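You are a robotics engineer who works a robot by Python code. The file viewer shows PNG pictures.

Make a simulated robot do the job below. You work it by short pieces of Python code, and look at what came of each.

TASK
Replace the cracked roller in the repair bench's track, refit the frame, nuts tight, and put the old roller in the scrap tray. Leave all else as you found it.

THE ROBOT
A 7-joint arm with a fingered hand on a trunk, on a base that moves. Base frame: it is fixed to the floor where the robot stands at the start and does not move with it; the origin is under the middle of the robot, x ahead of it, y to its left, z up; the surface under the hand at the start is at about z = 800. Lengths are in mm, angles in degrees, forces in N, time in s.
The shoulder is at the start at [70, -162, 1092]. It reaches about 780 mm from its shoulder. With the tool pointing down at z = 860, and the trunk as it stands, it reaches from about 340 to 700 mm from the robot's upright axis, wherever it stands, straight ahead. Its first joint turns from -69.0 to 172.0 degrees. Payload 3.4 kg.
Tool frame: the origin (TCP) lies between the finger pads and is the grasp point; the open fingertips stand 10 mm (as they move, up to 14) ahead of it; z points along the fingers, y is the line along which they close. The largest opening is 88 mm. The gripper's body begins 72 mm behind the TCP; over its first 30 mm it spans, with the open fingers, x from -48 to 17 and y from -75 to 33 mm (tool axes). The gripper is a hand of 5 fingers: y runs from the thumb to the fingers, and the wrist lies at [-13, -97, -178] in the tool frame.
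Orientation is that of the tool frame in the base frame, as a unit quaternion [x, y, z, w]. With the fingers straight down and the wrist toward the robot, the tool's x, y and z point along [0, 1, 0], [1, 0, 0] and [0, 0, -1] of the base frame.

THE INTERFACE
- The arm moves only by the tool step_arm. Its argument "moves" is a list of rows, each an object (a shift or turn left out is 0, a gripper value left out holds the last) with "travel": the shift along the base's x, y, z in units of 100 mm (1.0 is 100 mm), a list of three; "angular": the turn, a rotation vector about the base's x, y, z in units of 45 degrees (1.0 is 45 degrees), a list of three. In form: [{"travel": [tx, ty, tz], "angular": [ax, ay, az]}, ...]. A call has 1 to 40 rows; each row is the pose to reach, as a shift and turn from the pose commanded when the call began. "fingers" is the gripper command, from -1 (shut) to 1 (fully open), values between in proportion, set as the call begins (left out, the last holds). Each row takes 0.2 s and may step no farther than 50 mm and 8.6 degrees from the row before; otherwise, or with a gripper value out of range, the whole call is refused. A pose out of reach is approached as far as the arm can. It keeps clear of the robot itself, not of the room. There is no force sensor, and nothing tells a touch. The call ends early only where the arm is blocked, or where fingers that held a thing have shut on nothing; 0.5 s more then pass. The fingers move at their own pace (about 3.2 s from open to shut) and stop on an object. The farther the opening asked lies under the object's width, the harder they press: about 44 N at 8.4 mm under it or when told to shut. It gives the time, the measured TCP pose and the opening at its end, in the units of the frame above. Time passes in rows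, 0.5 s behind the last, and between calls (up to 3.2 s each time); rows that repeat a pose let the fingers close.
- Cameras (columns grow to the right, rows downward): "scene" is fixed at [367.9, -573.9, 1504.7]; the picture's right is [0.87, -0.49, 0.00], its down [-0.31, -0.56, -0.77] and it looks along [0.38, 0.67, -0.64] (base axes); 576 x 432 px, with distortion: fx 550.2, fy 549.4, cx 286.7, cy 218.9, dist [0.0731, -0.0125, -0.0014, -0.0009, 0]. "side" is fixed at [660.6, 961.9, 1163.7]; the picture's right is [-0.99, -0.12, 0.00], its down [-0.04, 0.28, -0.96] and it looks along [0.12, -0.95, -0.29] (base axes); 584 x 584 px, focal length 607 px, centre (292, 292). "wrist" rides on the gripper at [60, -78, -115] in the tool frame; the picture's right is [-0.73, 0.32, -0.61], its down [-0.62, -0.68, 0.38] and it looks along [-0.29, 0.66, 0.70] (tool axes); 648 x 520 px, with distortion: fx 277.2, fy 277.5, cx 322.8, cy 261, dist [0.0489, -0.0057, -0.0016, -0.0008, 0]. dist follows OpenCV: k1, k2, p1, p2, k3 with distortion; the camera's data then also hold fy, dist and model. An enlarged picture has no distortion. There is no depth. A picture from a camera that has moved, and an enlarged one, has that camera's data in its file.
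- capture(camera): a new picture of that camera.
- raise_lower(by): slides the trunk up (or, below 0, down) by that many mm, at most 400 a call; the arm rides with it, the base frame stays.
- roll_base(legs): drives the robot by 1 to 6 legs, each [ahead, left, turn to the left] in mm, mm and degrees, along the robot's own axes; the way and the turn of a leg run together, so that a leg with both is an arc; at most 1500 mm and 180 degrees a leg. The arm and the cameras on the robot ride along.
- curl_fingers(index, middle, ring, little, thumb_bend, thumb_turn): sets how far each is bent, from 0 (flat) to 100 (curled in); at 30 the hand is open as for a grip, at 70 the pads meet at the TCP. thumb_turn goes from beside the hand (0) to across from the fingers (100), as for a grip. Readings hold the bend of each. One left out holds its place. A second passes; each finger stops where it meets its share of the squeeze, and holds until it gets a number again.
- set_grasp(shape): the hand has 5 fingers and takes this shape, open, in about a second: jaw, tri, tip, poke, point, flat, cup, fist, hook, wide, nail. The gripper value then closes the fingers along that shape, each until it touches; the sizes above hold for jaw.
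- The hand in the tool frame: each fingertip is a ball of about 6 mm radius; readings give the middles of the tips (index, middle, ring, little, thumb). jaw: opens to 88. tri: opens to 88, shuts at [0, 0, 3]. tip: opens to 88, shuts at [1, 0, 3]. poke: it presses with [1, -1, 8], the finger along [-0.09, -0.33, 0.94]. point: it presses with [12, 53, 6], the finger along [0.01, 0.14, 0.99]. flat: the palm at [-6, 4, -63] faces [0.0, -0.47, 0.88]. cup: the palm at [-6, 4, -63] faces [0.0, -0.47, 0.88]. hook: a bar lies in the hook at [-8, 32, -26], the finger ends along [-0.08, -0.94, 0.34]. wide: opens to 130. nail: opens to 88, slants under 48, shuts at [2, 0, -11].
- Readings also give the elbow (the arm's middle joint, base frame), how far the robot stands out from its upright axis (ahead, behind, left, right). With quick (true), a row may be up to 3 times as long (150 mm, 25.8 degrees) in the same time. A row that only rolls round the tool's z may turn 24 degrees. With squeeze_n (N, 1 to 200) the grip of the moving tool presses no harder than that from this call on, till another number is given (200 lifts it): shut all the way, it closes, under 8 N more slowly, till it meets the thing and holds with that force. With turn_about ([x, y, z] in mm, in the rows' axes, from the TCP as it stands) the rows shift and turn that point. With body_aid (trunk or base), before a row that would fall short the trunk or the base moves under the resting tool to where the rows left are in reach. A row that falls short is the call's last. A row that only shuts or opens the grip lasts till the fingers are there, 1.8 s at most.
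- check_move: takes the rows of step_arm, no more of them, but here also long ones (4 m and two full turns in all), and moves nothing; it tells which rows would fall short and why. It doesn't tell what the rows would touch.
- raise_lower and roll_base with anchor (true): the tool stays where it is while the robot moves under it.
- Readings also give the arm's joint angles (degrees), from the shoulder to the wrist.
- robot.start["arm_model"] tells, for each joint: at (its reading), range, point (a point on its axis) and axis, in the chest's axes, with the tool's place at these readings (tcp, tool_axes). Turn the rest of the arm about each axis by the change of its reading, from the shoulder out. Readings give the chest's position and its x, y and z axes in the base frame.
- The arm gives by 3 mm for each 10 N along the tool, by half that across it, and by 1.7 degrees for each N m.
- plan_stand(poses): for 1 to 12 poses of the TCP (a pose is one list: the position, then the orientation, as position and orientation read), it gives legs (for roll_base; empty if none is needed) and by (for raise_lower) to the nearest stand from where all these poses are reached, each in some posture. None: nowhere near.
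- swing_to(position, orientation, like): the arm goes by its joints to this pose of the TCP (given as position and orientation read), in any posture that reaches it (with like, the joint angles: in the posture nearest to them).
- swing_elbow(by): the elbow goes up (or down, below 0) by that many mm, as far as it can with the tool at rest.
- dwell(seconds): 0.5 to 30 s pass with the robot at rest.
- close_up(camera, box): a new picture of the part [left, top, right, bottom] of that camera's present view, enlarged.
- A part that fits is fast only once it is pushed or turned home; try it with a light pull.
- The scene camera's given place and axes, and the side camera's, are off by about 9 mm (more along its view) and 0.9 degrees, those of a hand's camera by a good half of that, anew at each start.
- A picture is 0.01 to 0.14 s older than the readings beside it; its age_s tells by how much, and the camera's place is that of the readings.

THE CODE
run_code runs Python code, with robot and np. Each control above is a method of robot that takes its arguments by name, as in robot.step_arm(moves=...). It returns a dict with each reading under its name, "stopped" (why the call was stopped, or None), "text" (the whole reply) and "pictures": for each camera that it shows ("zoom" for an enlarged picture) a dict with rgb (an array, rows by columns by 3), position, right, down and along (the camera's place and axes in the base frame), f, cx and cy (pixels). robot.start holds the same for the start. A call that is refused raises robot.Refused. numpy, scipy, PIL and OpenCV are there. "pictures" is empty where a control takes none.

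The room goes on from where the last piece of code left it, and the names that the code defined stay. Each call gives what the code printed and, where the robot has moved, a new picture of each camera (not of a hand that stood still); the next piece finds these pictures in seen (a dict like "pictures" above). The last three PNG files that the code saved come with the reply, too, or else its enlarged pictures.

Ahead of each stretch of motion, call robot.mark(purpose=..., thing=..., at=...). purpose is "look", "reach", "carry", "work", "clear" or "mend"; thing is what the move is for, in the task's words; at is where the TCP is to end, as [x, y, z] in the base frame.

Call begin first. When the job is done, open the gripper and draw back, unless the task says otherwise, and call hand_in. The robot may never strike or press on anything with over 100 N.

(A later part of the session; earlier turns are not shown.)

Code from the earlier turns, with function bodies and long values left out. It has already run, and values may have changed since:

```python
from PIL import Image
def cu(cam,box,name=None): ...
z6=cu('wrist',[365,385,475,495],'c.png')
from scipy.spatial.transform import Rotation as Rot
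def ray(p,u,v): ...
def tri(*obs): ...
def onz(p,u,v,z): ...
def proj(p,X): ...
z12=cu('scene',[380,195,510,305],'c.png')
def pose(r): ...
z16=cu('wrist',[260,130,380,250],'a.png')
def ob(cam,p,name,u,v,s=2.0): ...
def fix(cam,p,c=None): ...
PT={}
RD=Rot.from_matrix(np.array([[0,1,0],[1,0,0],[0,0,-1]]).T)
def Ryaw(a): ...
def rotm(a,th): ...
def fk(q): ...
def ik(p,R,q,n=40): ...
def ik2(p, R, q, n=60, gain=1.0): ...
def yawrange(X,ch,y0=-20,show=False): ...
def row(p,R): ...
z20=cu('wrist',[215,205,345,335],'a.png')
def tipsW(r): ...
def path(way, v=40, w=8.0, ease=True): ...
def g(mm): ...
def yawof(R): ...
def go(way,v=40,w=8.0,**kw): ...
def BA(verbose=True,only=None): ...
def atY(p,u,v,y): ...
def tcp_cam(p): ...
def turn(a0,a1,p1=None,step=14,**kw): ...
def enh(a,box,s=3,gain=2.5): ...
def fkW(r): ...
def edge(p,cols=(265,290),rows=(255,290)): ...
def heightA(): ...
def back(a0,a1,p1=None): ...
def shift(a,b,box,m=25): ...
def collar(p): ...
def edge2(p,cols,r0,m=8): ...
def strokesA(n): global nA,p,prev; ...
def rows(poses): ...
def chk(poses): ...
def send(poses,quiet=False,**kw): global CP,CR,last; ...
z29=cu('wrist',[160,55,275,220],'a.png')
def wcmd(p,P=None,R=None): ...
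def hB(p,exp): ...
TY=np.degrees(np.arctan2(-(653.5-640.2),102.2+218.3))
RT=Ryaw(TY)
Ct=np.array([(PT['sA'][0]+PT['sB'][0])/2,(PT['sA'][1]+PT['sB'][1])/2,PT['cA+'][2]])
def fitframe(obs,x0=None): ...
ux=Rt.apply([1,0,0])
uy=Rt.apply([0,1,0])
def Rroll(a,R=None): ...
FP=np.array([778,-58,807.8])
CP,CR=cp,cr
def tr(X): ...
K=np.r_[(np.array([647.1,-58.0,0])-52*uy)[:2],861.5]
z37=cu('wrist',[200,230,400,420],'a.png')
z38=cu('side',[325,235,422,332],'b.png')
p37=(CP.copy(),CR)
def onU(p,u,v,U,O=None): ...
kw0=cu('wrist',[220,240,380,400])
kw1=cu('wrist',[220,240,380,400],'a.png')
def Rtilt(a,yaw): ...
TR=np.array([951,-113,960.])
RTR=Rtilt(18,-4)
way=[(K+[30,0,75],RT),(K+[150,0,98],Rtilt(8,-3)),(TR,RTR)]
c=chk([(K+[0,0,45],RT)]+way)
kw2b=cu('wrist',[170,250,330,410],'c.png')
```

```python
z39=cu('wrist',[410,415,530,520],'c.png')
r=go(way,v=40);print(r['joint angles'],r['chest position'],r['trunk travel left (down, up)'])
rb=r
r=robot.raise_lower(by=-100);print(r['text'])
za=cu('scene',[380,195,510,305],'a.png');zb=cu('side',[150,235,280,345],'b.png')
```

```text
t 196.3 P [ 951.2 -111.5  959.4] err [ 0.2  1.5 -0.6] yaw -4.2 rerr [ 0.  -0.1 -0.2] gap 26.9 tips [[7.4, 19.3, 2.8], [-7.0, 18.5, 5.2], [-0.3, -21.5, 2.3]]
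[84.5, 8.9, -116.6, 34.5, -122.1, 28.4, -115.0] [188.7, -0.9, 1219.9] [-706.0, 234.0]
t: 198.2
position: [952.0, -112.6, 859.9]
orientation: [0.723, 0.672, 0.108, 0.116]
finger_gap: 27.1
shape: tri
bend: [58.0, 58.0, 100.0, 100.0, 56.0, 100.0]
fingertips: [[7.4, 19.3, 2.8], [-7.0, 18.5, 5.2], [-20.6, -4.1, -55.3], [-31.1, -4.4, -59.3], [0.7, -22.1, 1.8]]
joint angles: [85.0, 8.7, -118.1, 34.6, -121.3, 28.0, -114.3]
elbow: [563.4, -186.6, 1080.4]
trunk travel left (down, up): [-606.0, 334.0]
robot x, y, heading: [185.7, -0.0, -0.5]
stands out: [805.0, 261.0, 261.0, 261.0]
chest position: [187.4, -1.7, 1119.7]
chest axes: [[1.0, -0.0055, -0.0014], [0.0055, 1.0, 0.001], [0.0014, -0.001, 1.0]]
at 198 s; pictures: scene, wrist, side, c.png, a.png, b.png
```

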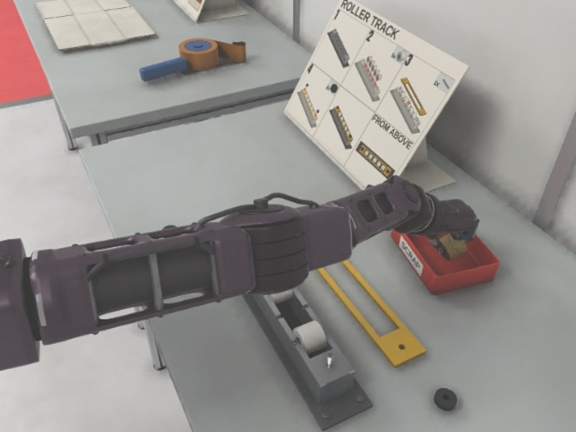

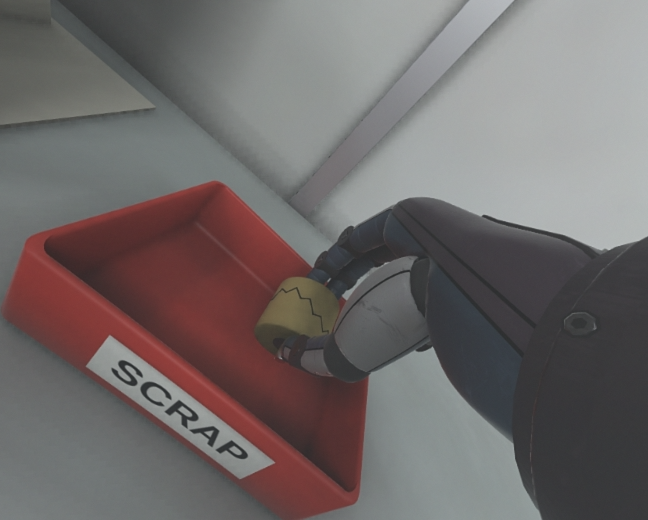

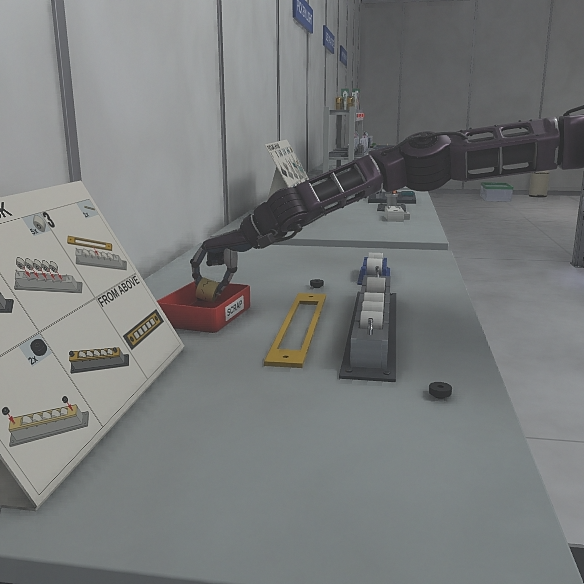

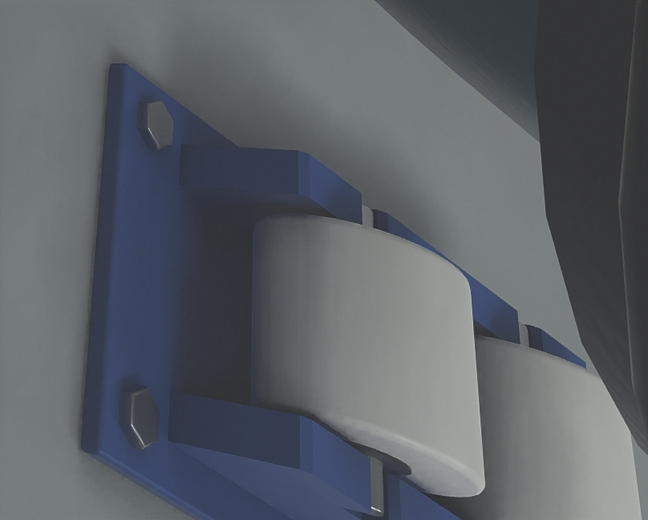

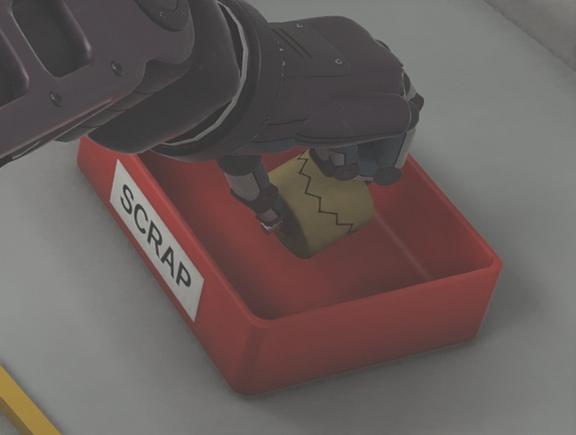

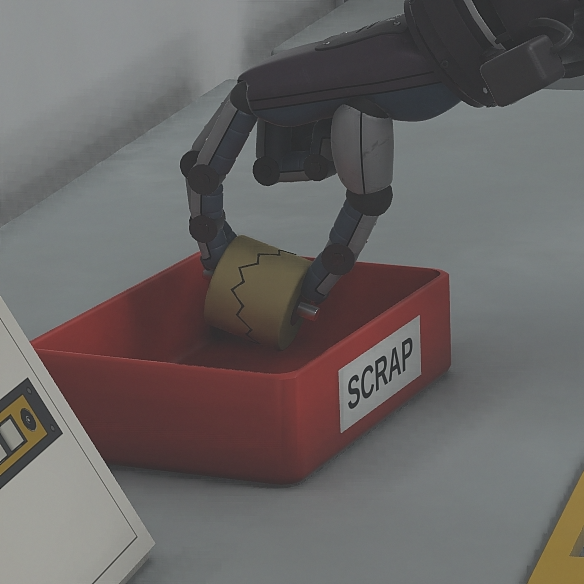

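```python
CP=CP+[0,0,-100]
r=go([(CP+[1,0,-17.5],CR)],v=8)
robot.mark(purpose='clear',thing='cracked roller',at=list(CP+[0,0,100]))
r=send([(CP,CR)],fingers=g(48))
za=cu('scene',[380,195,510,305],'a.png')
r=robot.raise_lower(by=100);CP=CP+[0,0,100];print(r['position'],CP,r['trunk travel left (down, up)'])
zb=cu('wrist',[150,200,400,450],'b.png')
for n,u,v in [('rb+',160,124),('rb-',144,416),('rw+o',305,151),('rw+i',303,194),('rw-o',305,469),('rw-i',305,415)]: ob('wrist',z39,n,u,v,4)
BA(only=['sA','sB','rb+','rb-','rw+o','rw+i','rw-i','rw-o','rf+o'])
f39=fix('wrist',z39);f29=fix('wrist',z29);f6=fix('wrist',z6)
O=(PT['rw+o']+PT['rw-o'])/2
print(O,onU(f39,376,514,-25,O),onU(f6,311,320,-25,O),onU(f29,259,256,25,O),onU(f6,416,401,-25,O),onU(f29,253,96,25,O))
```

```text
t 199.3 P [ 951.2 -113.2  840.8] err [-0.8 -0.2 -1.7] yaw -4.2 rerr [-0.  -0.2 -0.2] gap 27.1 tips [[7.4, 19.3, 2.8], [-7.0, 18.5, 5.2], [0.7, -22.1, 1.8]]
t 200.8 P [ 951.3 -113.2  840.4] err [-0.7 -0.2 -2.1] yaw -4.2 rerr [-0.  -0.2 -0.2] gap 48.1 tips [[6.9, 30.1, 3.1], [-6.9, 29.9, 3.0], [-0.8, -31.0, 2.1]]
[952.4, -114.5, 940.7] [ 952.  -113.   942.5] [-706.0, 234.0]
scene [ 1.57  9.96  7.13 -0.85  0.25 -0.1 ] [2.25 2.75 2.2  0.17 0.14 0.13]
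side [-0.02 -0.9   9.77  0.33 -0.12  0.11] [1.9  1.16 2.51 0.07 0.11 0.12]
wrist [ 4.03  0.76 -5.74  0.67 -0.1  -0.01] [0.58 0.61 0.76 0.13 0.12 0.1 ]
rb+ [ 671.4 -353.2  808.5] [0.9 1.3 0.7]
rb- [ 619.4 -351.2  808.5] [0.9 1.3 0.7]
rf+o [ 667.5 -472.7  833.8] [1.2 2.4 0.9]
rw+i [ 664.  -365.3  833.8] [0.9 1.4 0.9]
rw+o [ 671.5 -365.6  833.8] [0.8 1.4 0.9]
rw-i [ 626.3 -363.8  833.8] [0.9 1.4 0.9]
rw-o [ 618.7 -363.7  833.8] [0.8 1.5 0.9]
sA [653.6 102.6 874.1] [0.4 0.5 0.6]
sB [ 640.8 -217.9  874. ] [0.6 0.7 0.6]
[ 645.09572242 -364.62941052  833.77289031] [ 618.93426155 -392.09950006  830.53073012] [ 618.86450523 -393.78046988  829.13588769] [ 669.00770334 -391.36671367  829.18213856] [ 616.33941124 -454.62953943  829.10074902] [ 666.52524106 -451.18845519  829.80481313]
at 203 s; pictures: scene, wrist, side, a.png, b.png
```

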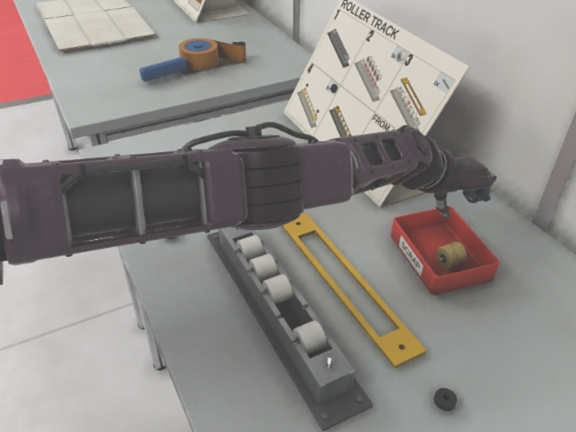

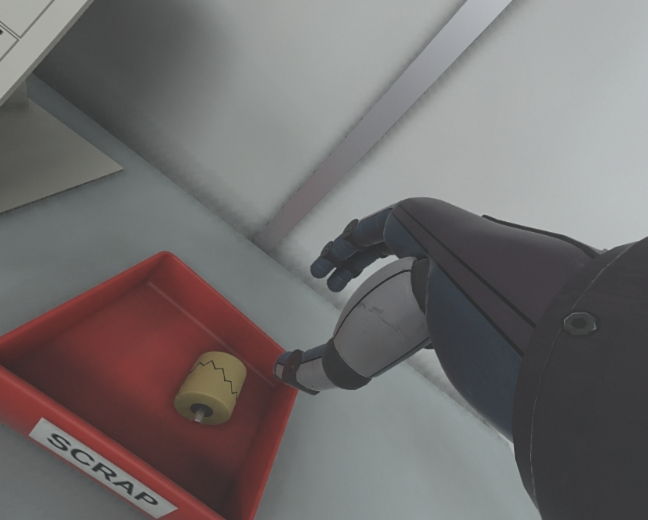

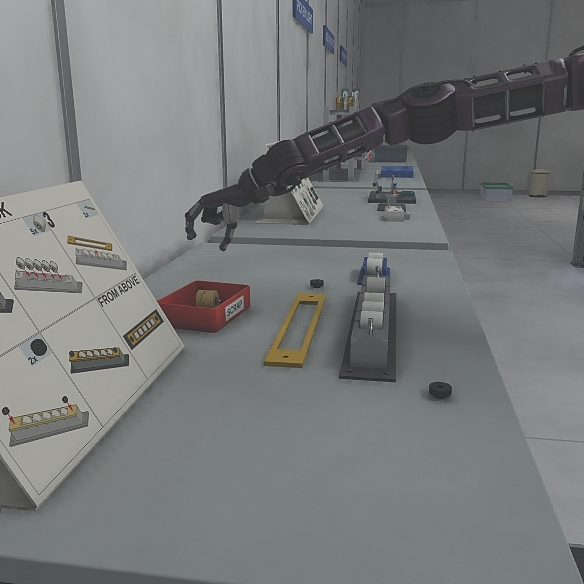

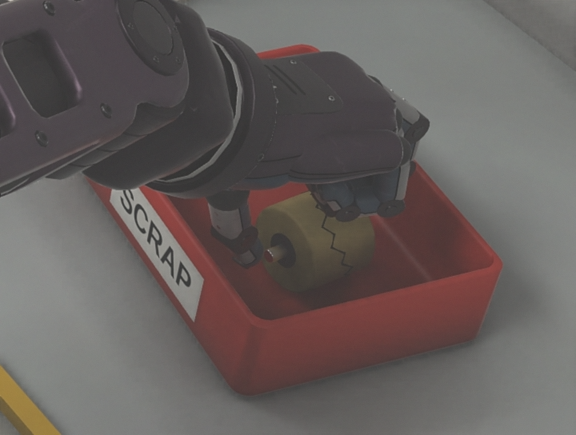

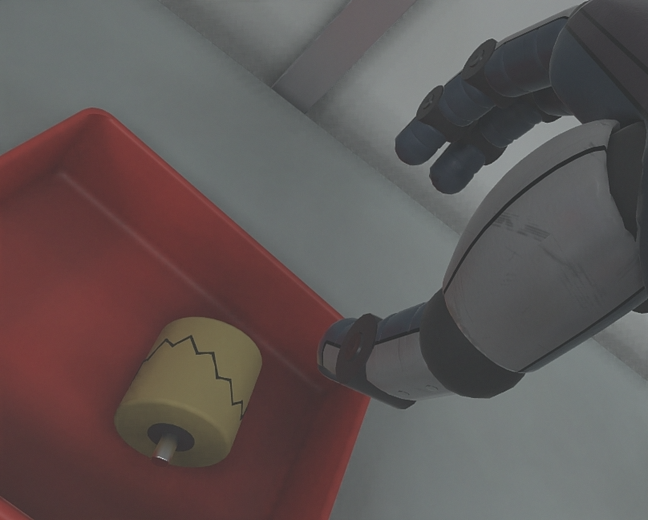

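```python
SP=np.array([644.4,-392.3,844.7])
way=[(SP+[60,50,70],RT),(SP+[0,0,22],RT)]
c=chk(way+[(SP,RT),(SP+[0,0,70],RT),(K+[0,0,60],RT),(K,RT)]);print(c)
if c.startswith('every'):
    robot.mark(purpose='reach',thing='spare roller',at=list(SP))
    r=go(way,v=42);print(r['joint angles'])
    z40=cu('wrist',[200,230,400,420],'a.png');z41=cu('side',[328,215,425,312],'b.png')
```

```text
every row is in reach
t 205.4 P [ 641.5 -396.2  866.3] err [-2.9 -3.9 -0.4] yaw -2.8 rerr [-0.2 -0.2 -0.4] gap 48.0 tips [[6.9, 30.1, 3.1], [-6.9, 29.9, 3.0], [-0.8, -31.0, 2.1]]
[86.1, 78.3, -122.4, 99.8, -137.3, 25.8, -122.0]
at 205 s; pictures: scene, wrist, side, a.png, b.png
```

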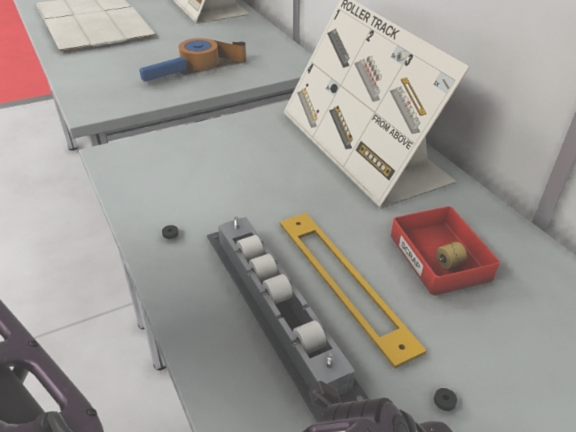

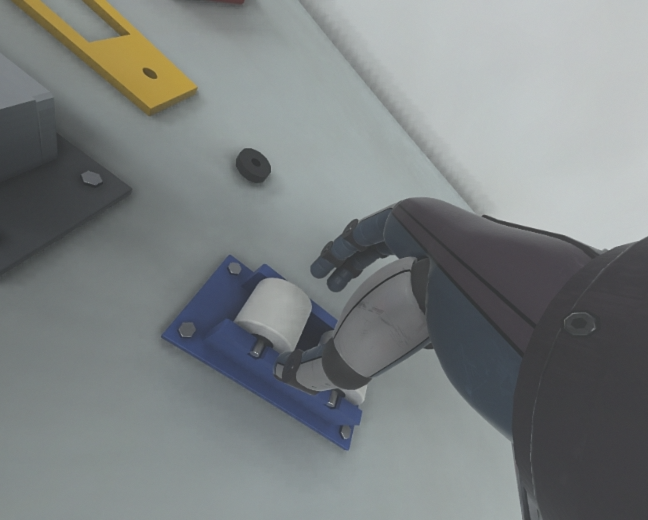

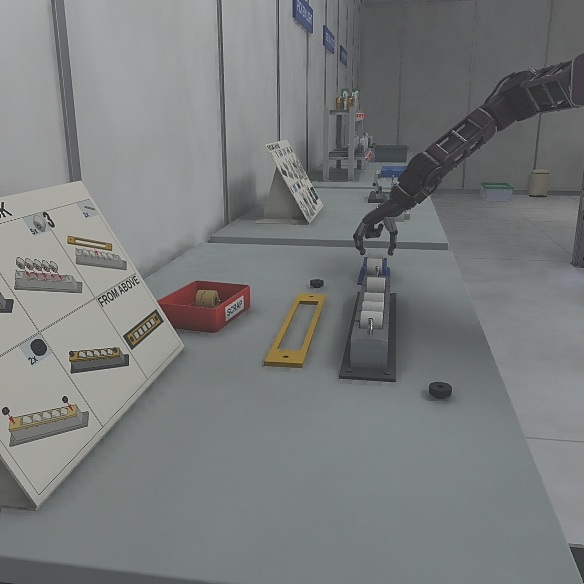

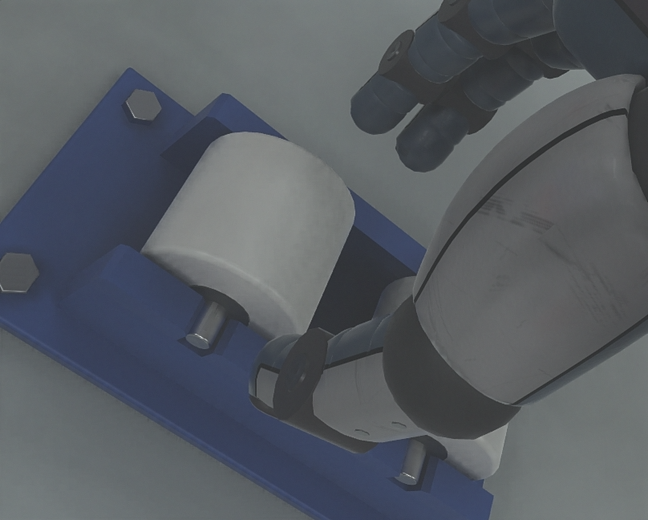

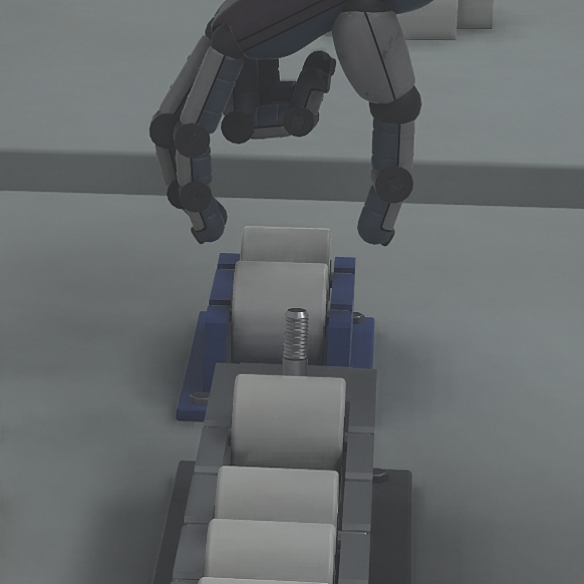

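```python
print(tcp_cam(z40)[0],np.degrees((tcp_cam(z40)[1]*CR.inv()).as_rotvec()))
f40=wcmd(z40)
print('bolts seen minus known',onz(f40,144,104,808.5)-PT['rb+'],onz(f40,16,272,808.5)-PT['rb-'])
a=onz(f40,198,340,829.3)-CP;b=onz(wcmd(z37,*p37),221,372,846.1)-p37[0];print('axle rel',a,b,a-b, 'axle2',onz(f40,406,478,829.3)-CP)
f41=fix('side',z41);f38=fix('side',z38)
print('side tips',atY(f41,208,222,-390)-(CP+CR.apply(last['fingertips'][0])),atY(f41,376,226,-395)-(CP+CR.apply(last['fingertips'][4])))
print('ref tips',atY(f38,198,257,-104)-(p37[0]+RT.apply([7.3,31.4,2.9])),atY(f38,411,261,-109)-(p37[0]+RT.apply([-.6,-31.3,3.4])))
z42=cu('scene',[255,190,351,262],'a.png');z43=cu('scene',[365,320,475,415],'b.png');z44=cu('side',[245,275,342,372],'c.png')
```

```text
[ 640.85570228 -395.39330396  866.63359078] [-0.01031722 -0.16871654 -0.29629354]
bolts seen minus known [ 3.75801241  4.00015908 -0.02458266] [ 3.32062435  3.7862679  -0.01854343]
axle rel [-21.4   7.9 -37.4] [-24.64397728   0.05528429 -37.4       ] [ 3.24397728  7.84471571 -0.        ] axle2 [-23.6 -53.7 -37.4]
side tips [-2.96020412 -3.34606111  1.        ] [-3.69348786 -3.18600917 -1.        ]
ref tips [-0.11964829 -0.03653228 -0.1       ] [ 0.15398449  0.25700851 -0.2       ]
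at 205 s; pictures: a.png, b.png, c.png
```

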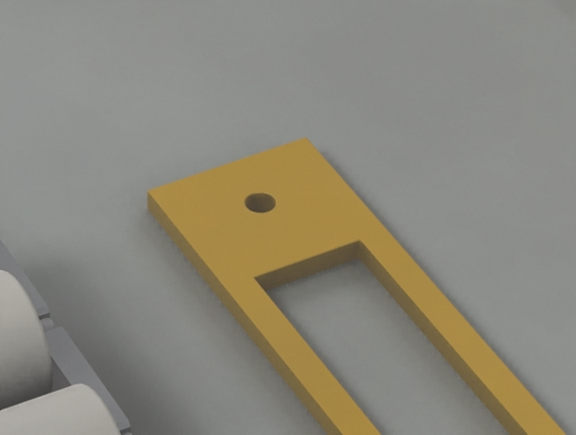

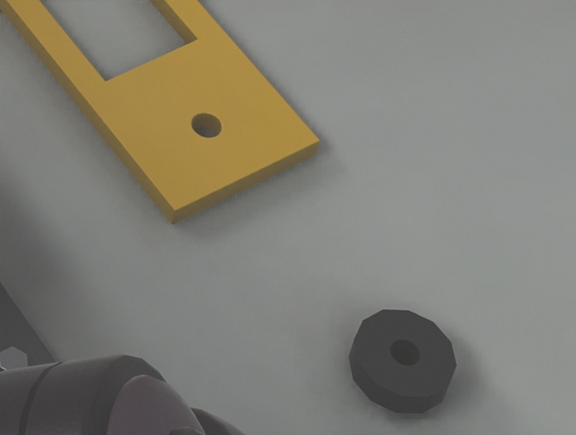

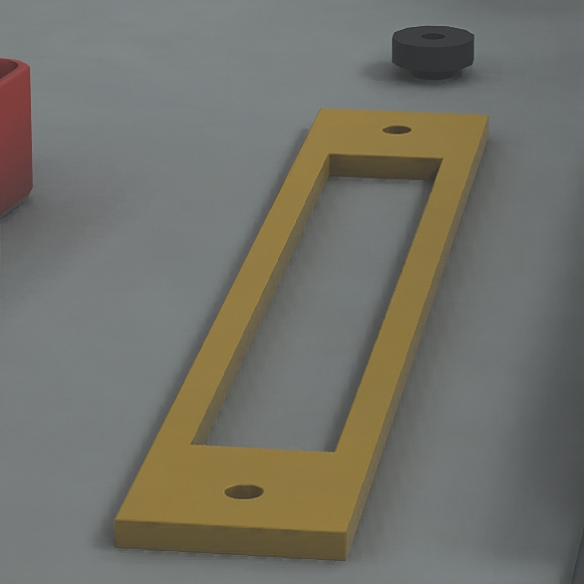

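```python
CP=CP+[-3.4,-3.6,0];CR=Rot.from_euler('z',-0.3,degrees=True)*CR
SP=np.array([644.8,-388.4,844.8])
r=go([(SP+[0,0,10],RT),(SP,RT)],v=10,fingers=g(48))
sw0=cu('wrist',[220,240,380,400]);ss0=cu('side',[328,215,425,312],'b.png')
Image.fromarray(np.hstack([enh(z['rgb'],(120,60,520,460),1.3,1.6) for z in (kw0,sw0)])).save('a.png')
```

```text
t 207.4 P [ 648.1 -388.2  843.1] err [ 3.3  0.2 -1.7] yaw -2.3 rerr [-0.  -0.2  0.1] gap 48.0 tips [[6.9, 30.1, 3.1], [-6.9, 29.9, 3.0], [-0.8, -31.0, 2.1]]
at 207 s; pictures: scene, wrist, side, b.png, a.png
```

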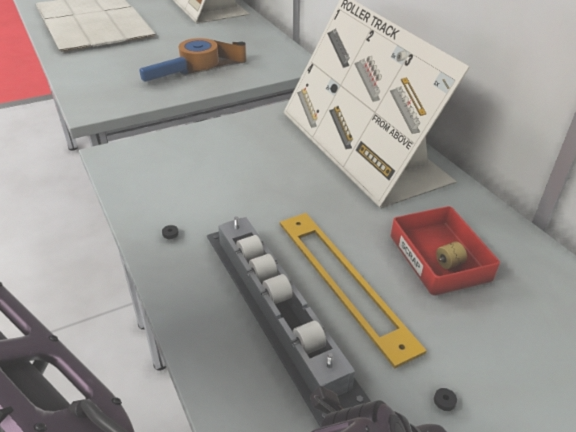

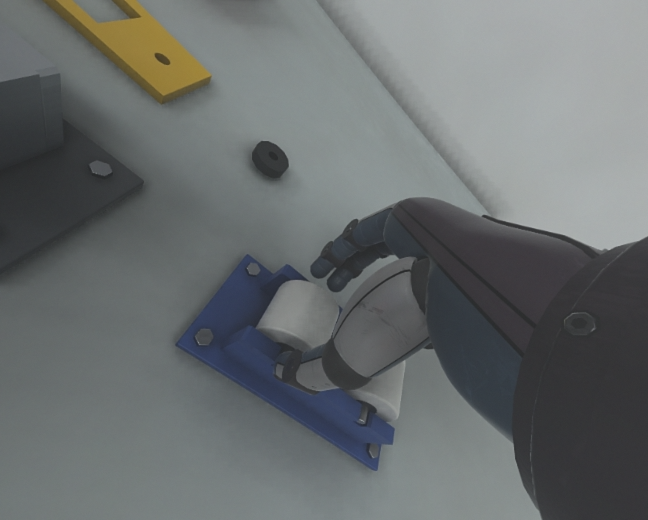

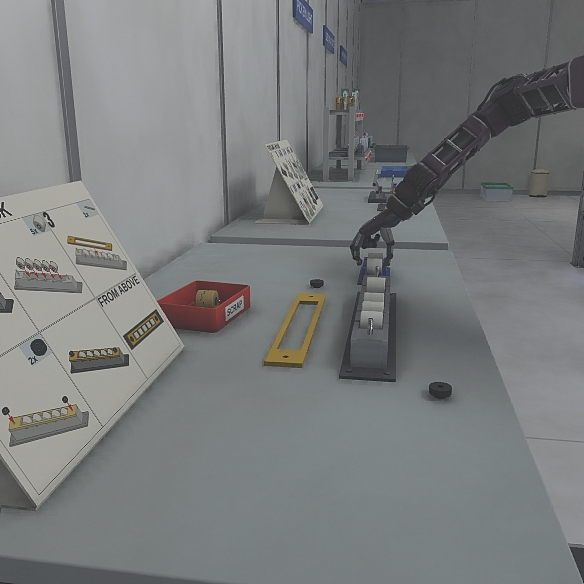

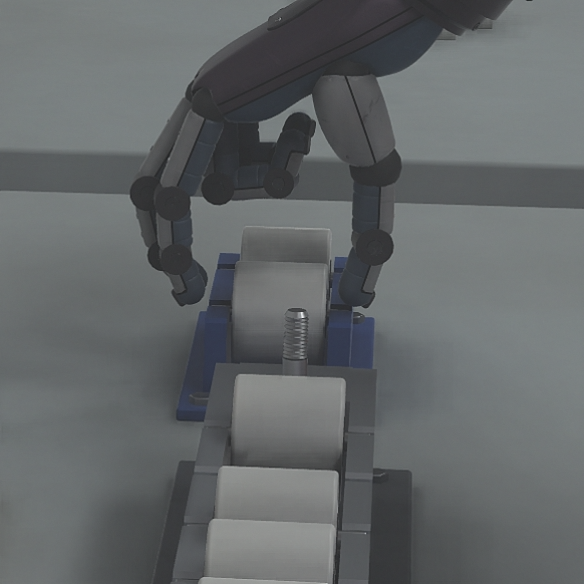

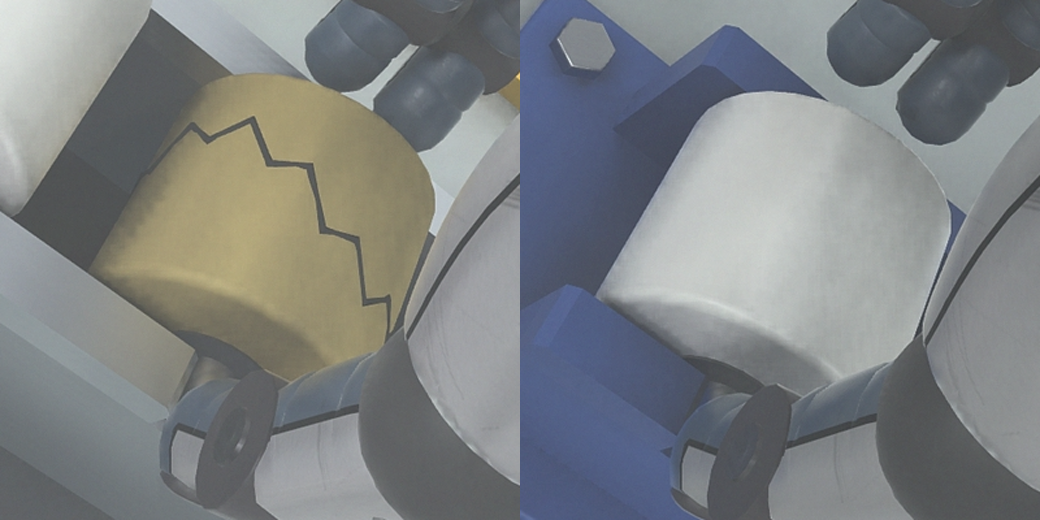

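```python
CP=CP+[2.5,0,0]
r=send([(SP,RT)]*5,fingers=-1,squeeze_n=14)
sw1=cu('wrist',[220,240,380,400]);ss1=cu('side',[328,215,425,312],'b.png')
Image.fromarray(np.hstack([enh(z['rgb'],(120,60,520,460),1.3,1.6) for z in (kw1,sw1)])).save('a.png')
```

```text
t 208.8 P [ 645.3 -388.8  843.8] err [ 0.5 -0.4 -1. ] yaw -2.3 rerr [-0.1 -0.1  0.1] gap 29.1 tips [[8.1, 18.6, 3.2], [-7.1, 19.9, 2.7], [-0.4, -22.1, 3.0]]
at 209 s; pictures: scene, wrist, side, b.png, a.png
```

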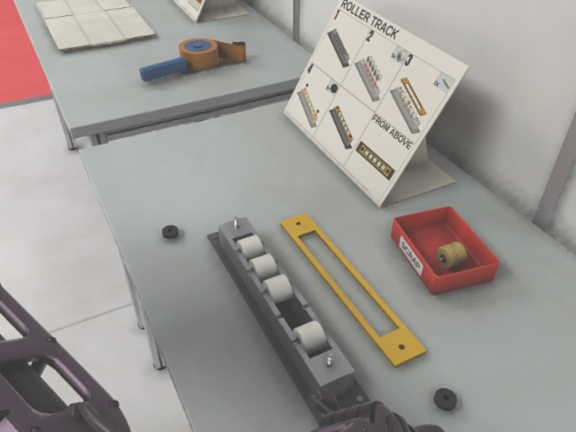

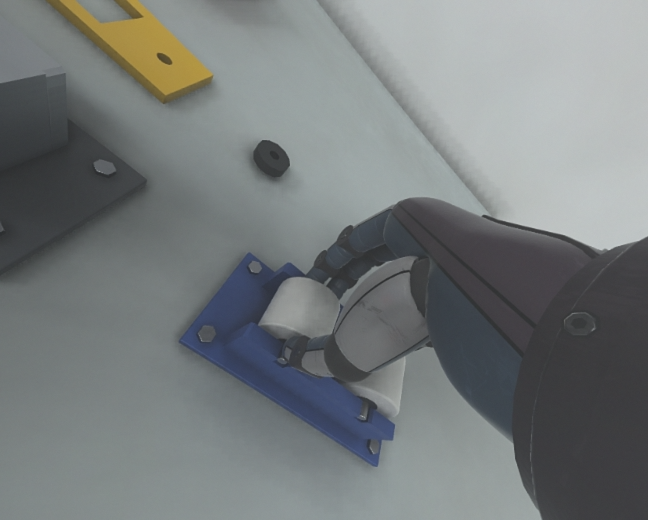

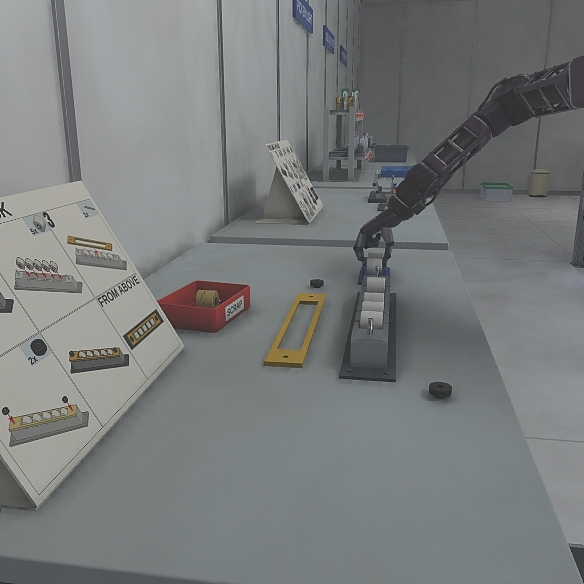

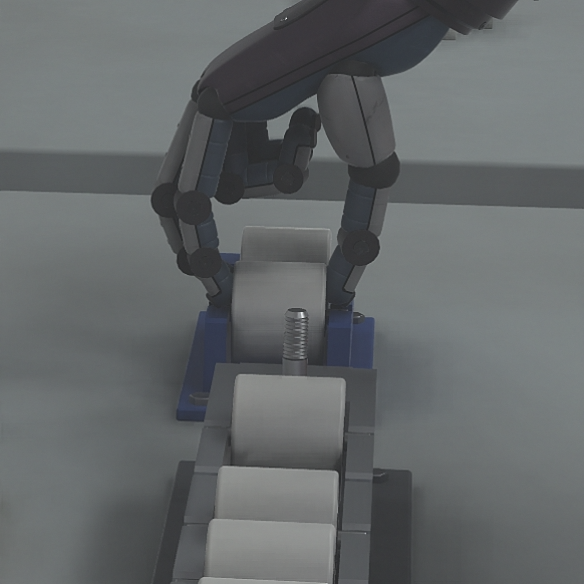

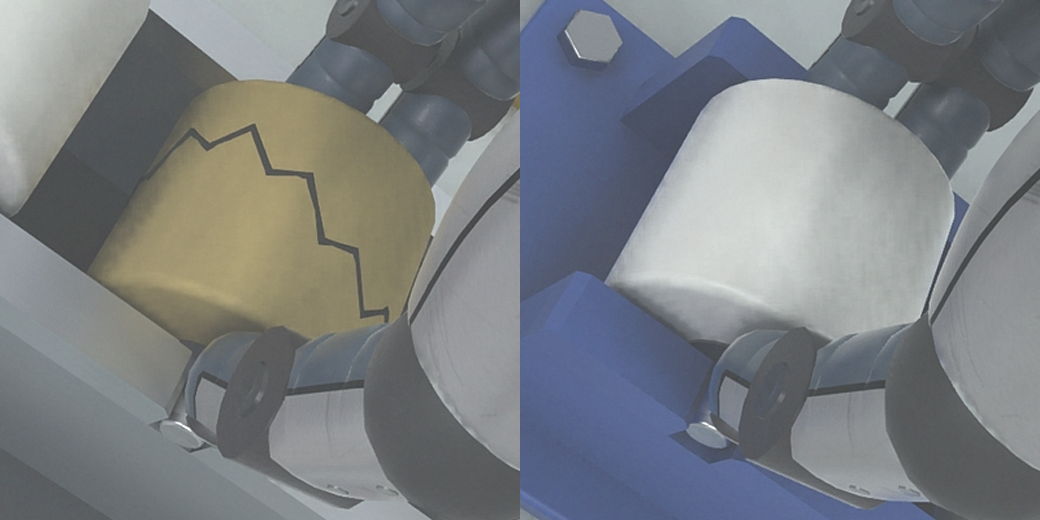

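```python
robot.mark(purpose='carry',thing='spare roller',at=list(K))
ps=[(SP+[0,0,dz],RT) for dz in (3,8,16,28,44)]
cp,cr=CP,CR;CP,CR=ps[-1]
ps+=path([(SP+[0,12,75],RT),(SP+[0,60,90],RT),(K+[0.5,-40,72],RT),(K+[0.5,-5,62],RT)],v=32,ease=False)+[(K+[0.5,0,52],RT),(K+[0.5,0,46],RT)];CP,CR=cp,cr
r=send(ps)
sw2=cu('wrist',[170,250,330,410]);ss2=cu('side',[325,225,422,322],'b.png')
Image.fromarray(np.hstack([enh(z['rgb'],(0,60,600,500),1,1.6) for z in (kw2b,sw2)])).save('a.png')
print('slot shift px',shift(kw2b,sw2,(255,340,350,440),40),'axle shift',shift(kw2b,sw2,(400,345,440,380),15))
```

```text
t 212.7 P [ 646.3 -108.1  907.6] err [0.9 1.9 0.1] yaw -2.3 rerr [-0.1 -0.1  0.1] gap 26.7 tips [[6.4, 19.6, 2.0], [-8.2, 19.0, 2.4], [-1.3, -21.0, 3.1]]
slot shift px (np.float64(-0.49347472190856934), np.float64(5.067198716104031), np.float32(0.98073274)) axle shift (np.float64(5.647832810878754), np.float64(3.352680891752243), np.float32(0.9541032))
at 213 s; pictures: scene, wrist, side, b.png, a.png
```

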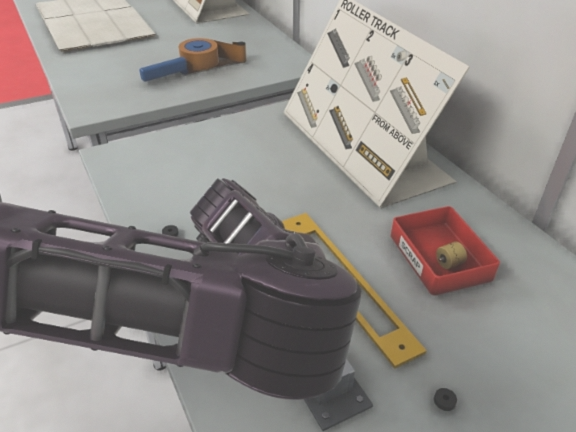

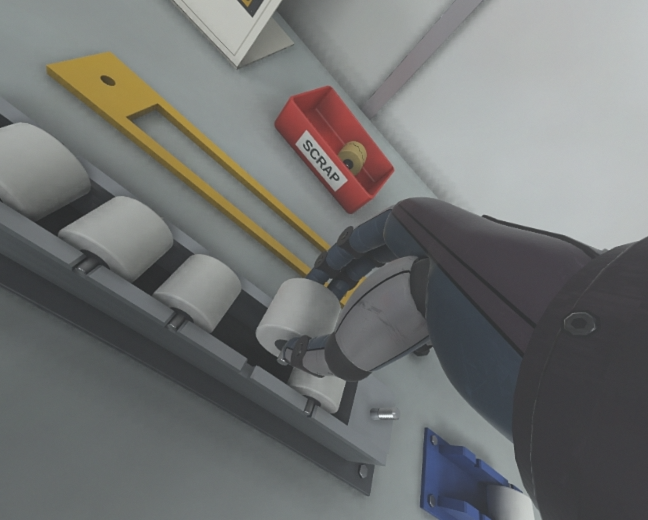

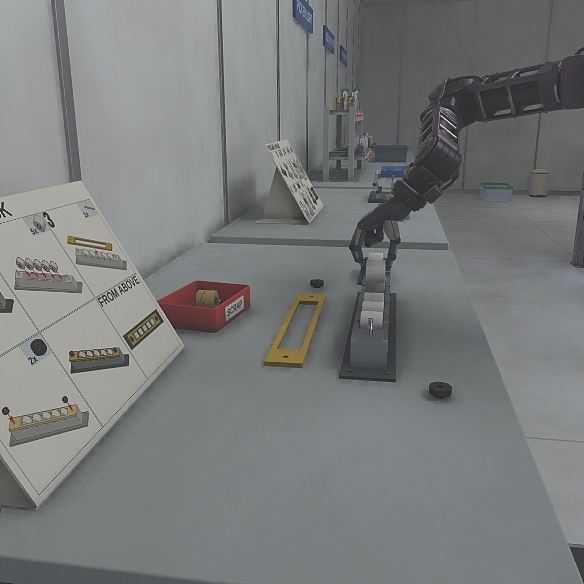

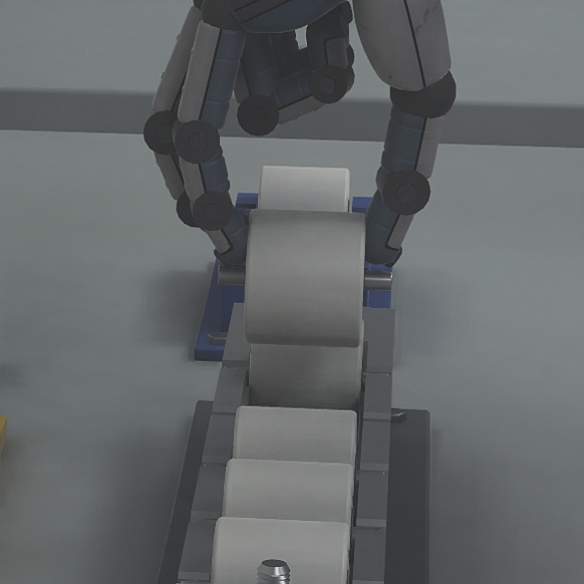

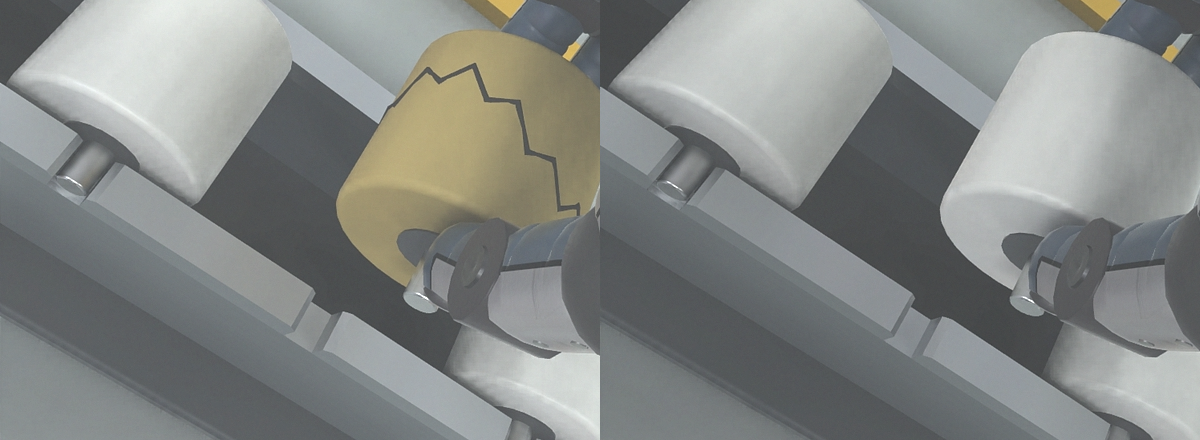

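```python
f_=fix('side',ss2);print(tr(atY(f_,305.5,278,-110)),tr(atY(f_,220,275,-111)),tr(atY(f_,391,281,-109)))
r=send([(K+[0.4,0,dz],RT) for dz in (40,31,23,16,11)])
sw3=cu('wrist',[220,270,340,390]);ss3=cu('side',[325,235,422,332],'b.png')
Image.fromarray(enh(sw3['rgb'],(120,200,440,480),2.5,1.6)).save('a.png')
```

```text
[  0.2 -52.4 891.9] [ 25.5 -52.4 891.9] [-24.9 -52.5 892. ]
t 214.0 P [ 645.8 -106.8  873. ] err [0.5 3.2 0.5] yaw -2.3 rerr [-0.1 -0.1  0.1] gap 26.7 tips [[6.4, 19.6, 2.0], [-8.2, 19.0, 2.4], [-1.3, -21.0, 3.1]]
at 214 s; pictures: scene, wrist, side, b.png, a.png
```

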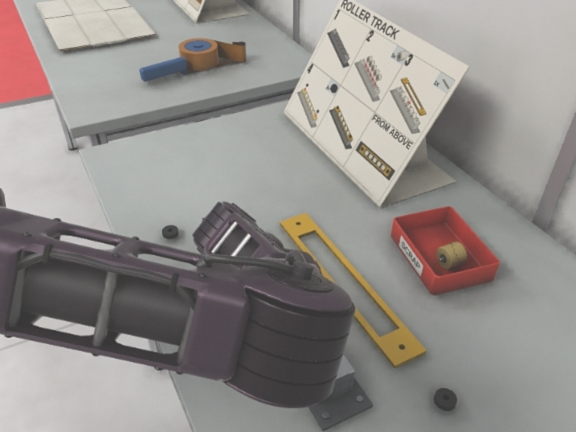

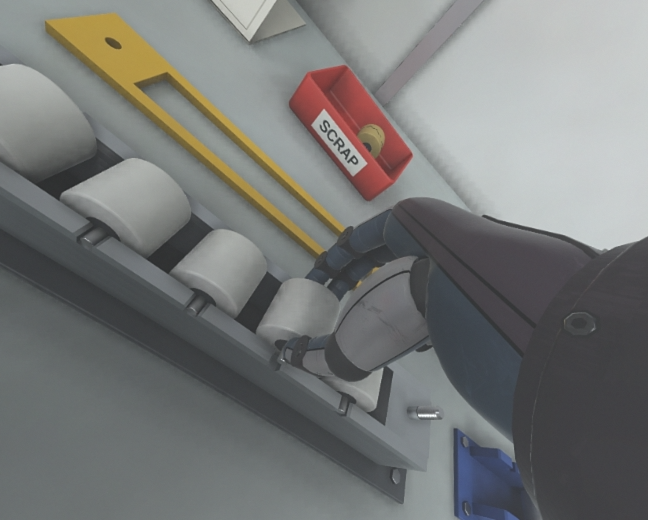

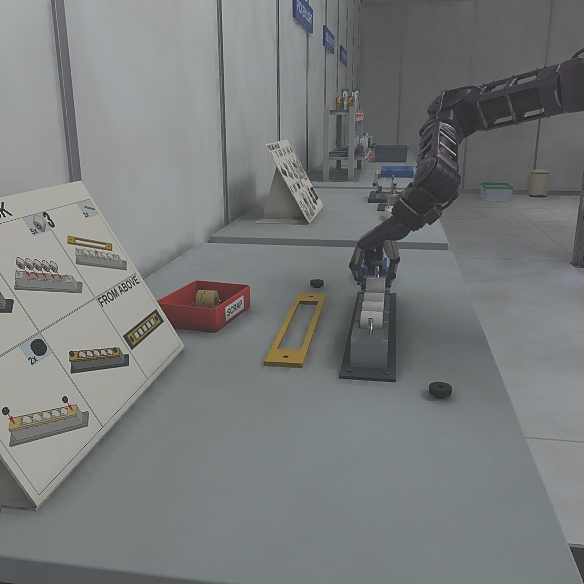

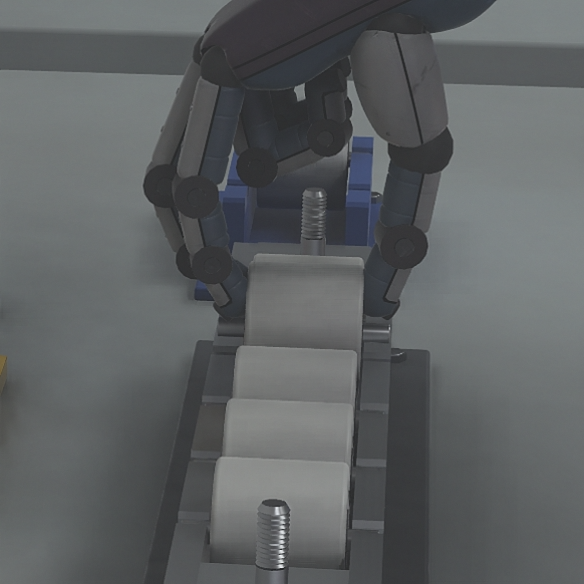

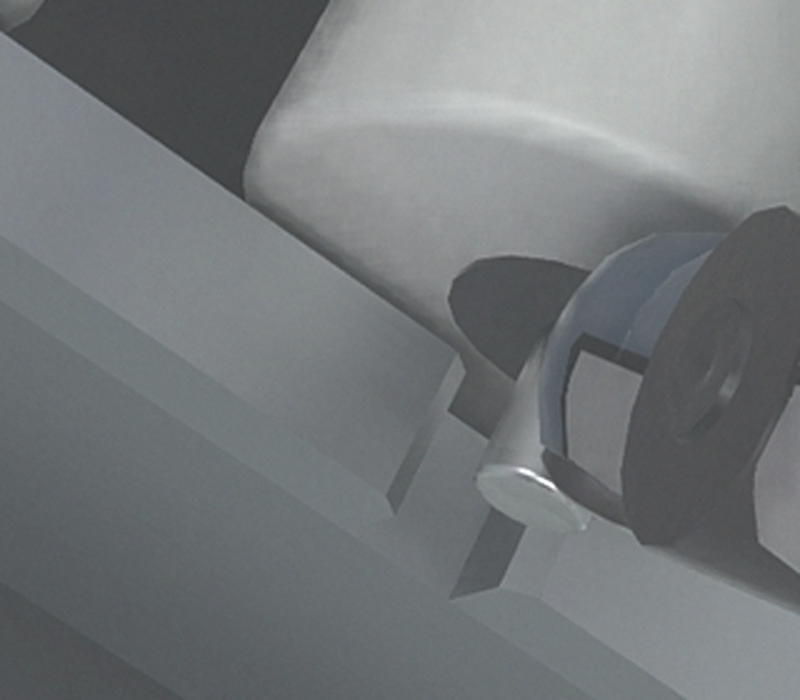

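```python
f_=wcmd(sw3)
cv=lambda u,v:(120+u/2.5,200+v/2.5)
a=tr(onU(f_,*cv(532,498),-25));s1=tr(onU(f_,*cv(395,515),-26.5));s2=tr(onU(f_,*cv(500,586),-26.5));s3=tr(onU(f_,*cv(451,598),-26.5));print(a,s1,s2,s3)
dv=(s1[1]+s2[1])/2-a[1];print(dv)
if abs(dv)<2.5:
    r=send([(K+[0.4,0,dz]+uy*dv,RT) for dz in (10,7,4,1.5,-0.5)])
    sw4=cu('wrist',[220,240,380,400]);ss4=cu('side',[325,235,422,332],'b.png')
    Image.fromarray(np.hstack([enh(z['rgb'],(120,60,520,460),1.3,1.6) for z in (kw1,sw4)])).save('a.png')
```

```text
[-25.  -54.2 856.8] [-26.5 -51.1 849. ] [-26.5 -58.  849. ] [-26.5 -58.  843.9]
-0.3499999999999943
t 215.3 P [ 645.3 -108.3  860.4] err [-0.   2.  -0.6] yaw -2.3 rerr [-0.1 -0.1  0.1] gap 26.6 tips [[6.4, 19.6, 2.0], [-8.2, 19.0, 2.4], [-1.3, -21.0, 3.1]]
at 215 s; pictures: scene, wrist, side, b.png, a.png
```

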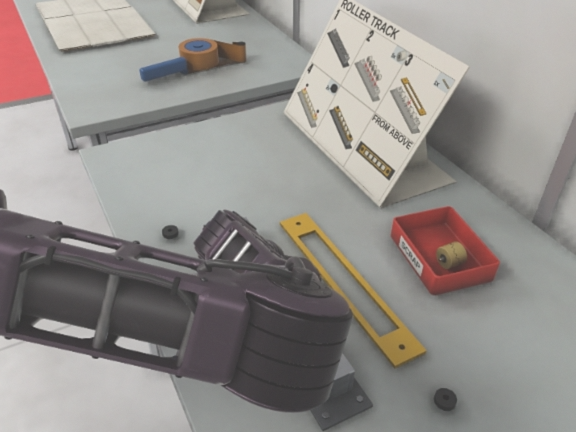

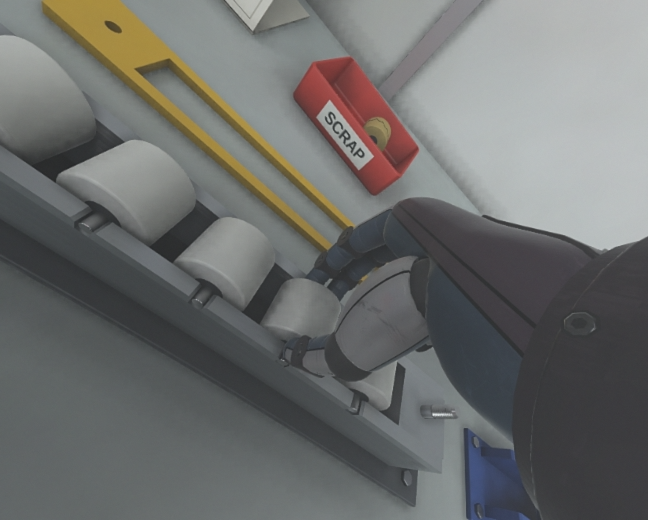

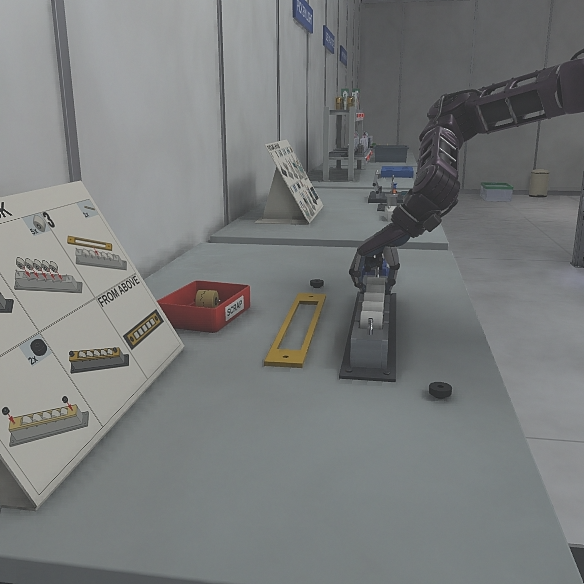

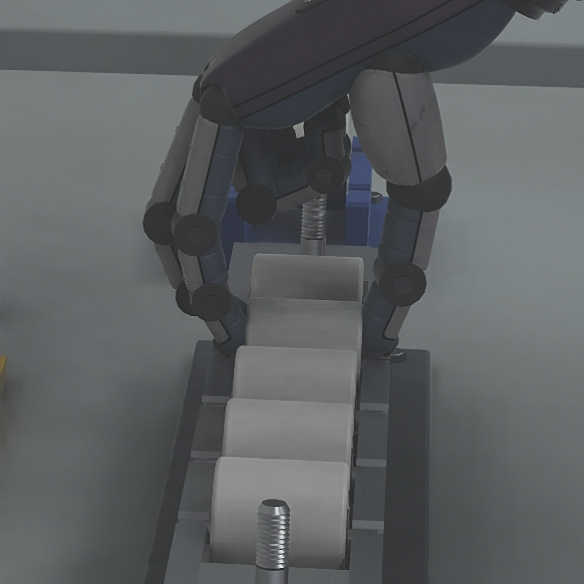

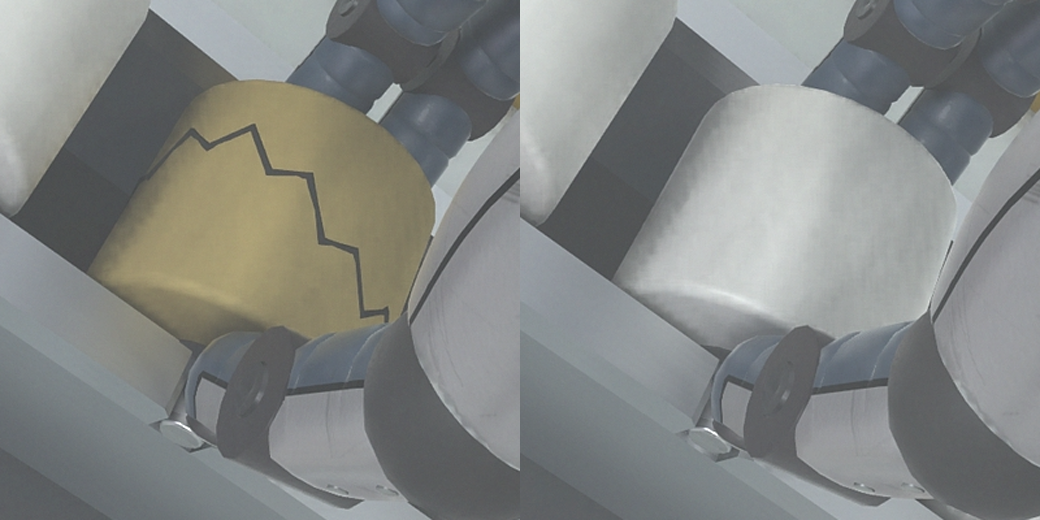

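```python
CP=CP+[0.3,1.7,0]
fa=fix('scene',z42);fb=fix('scene',z43);fs=fix('side',z44)
xF=fitframe([(fa,'cA-',147,192),(fa,'cA+',307,138),(fa,'wA-',255,277),(fa,'wA+',361,240),(fa,'hA',260,202),
 (fb,'cB-',174,210),(fb,'cB+',320,141),(fb,'wB-',106,81),(fb,'wB+',198,39),(fb,'hB',206,125),
 (fs,'cA+',114,519),(fs,'cA-',346,531),(fs,'wA+',191,444),(fs,'wA-',336,451),(fs,'hA',244,491),(fs,'hB',397,129),(fs,'cB+',320,109),(fs,'cB-',488,114)])
FC=Ct+xF[:3];print(FC)
FP=np.array([FC[0]+0.6,FC[1],808.6]);RFp=Ryaw(TY+xF[5]-0.3)
robot.mark(purpose='clear',thing='spare roller',at=list(CP+[0,0,30]))
r=send([(CP+[0,0,0.5],CR)]*3,fingers=g(50),quiet=True)
robot.mark(purpose='reach',thing='frame',at=list(FP))
r=go([(CP+[0,0,25],RT),(CP+[45,20,40],RT),(FP+[-15,-5,70],RFp),(FP+[0,0,18],RFp)],v=32,fingers=g(72))
z45=cu('side',[325,235,422,332],'b.png');z46=cu('scene',[255,280,351,352],'a.png');z47=cu('side',[245,275,342,372],'c.png')
```

```text
frame shift [128.5  -1.3 -50.2] rot [0.   0.28 0.88] res [ 1. -1. -1. -0. -0.  1. -1.  1.  1.  1.  1.  1. -1. -1. -1. -1. -1.  0.
 -0.  1.  2. -0.  0. -0.  0. -0. -2. -0. -1.  1. -0.  0. -1. -1.  0. -0.]
hA top [126.3  -1.2 -66.6] bottom [126.2  -1.2 -73.6]
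hB top [130.7  -1.4 -66.6] bottom [130.6  -1.4 -73.6]
[775.66373716 -58.93687119 807.47266434]
t 219.0 P [776.9 -56.6 826.7] err [0.6 2.3 0.1] yaw -1.8 rerr [-0.1  0.2  0. ] gap 74.2 tips [[7.0, 41.3, 4.3], [-8.4, 42.5, 2.9], [-0.4, -42.6, 3.5]]
at 219 s; pictures: scene, wrist, side, b.png, a.png, c.png
```

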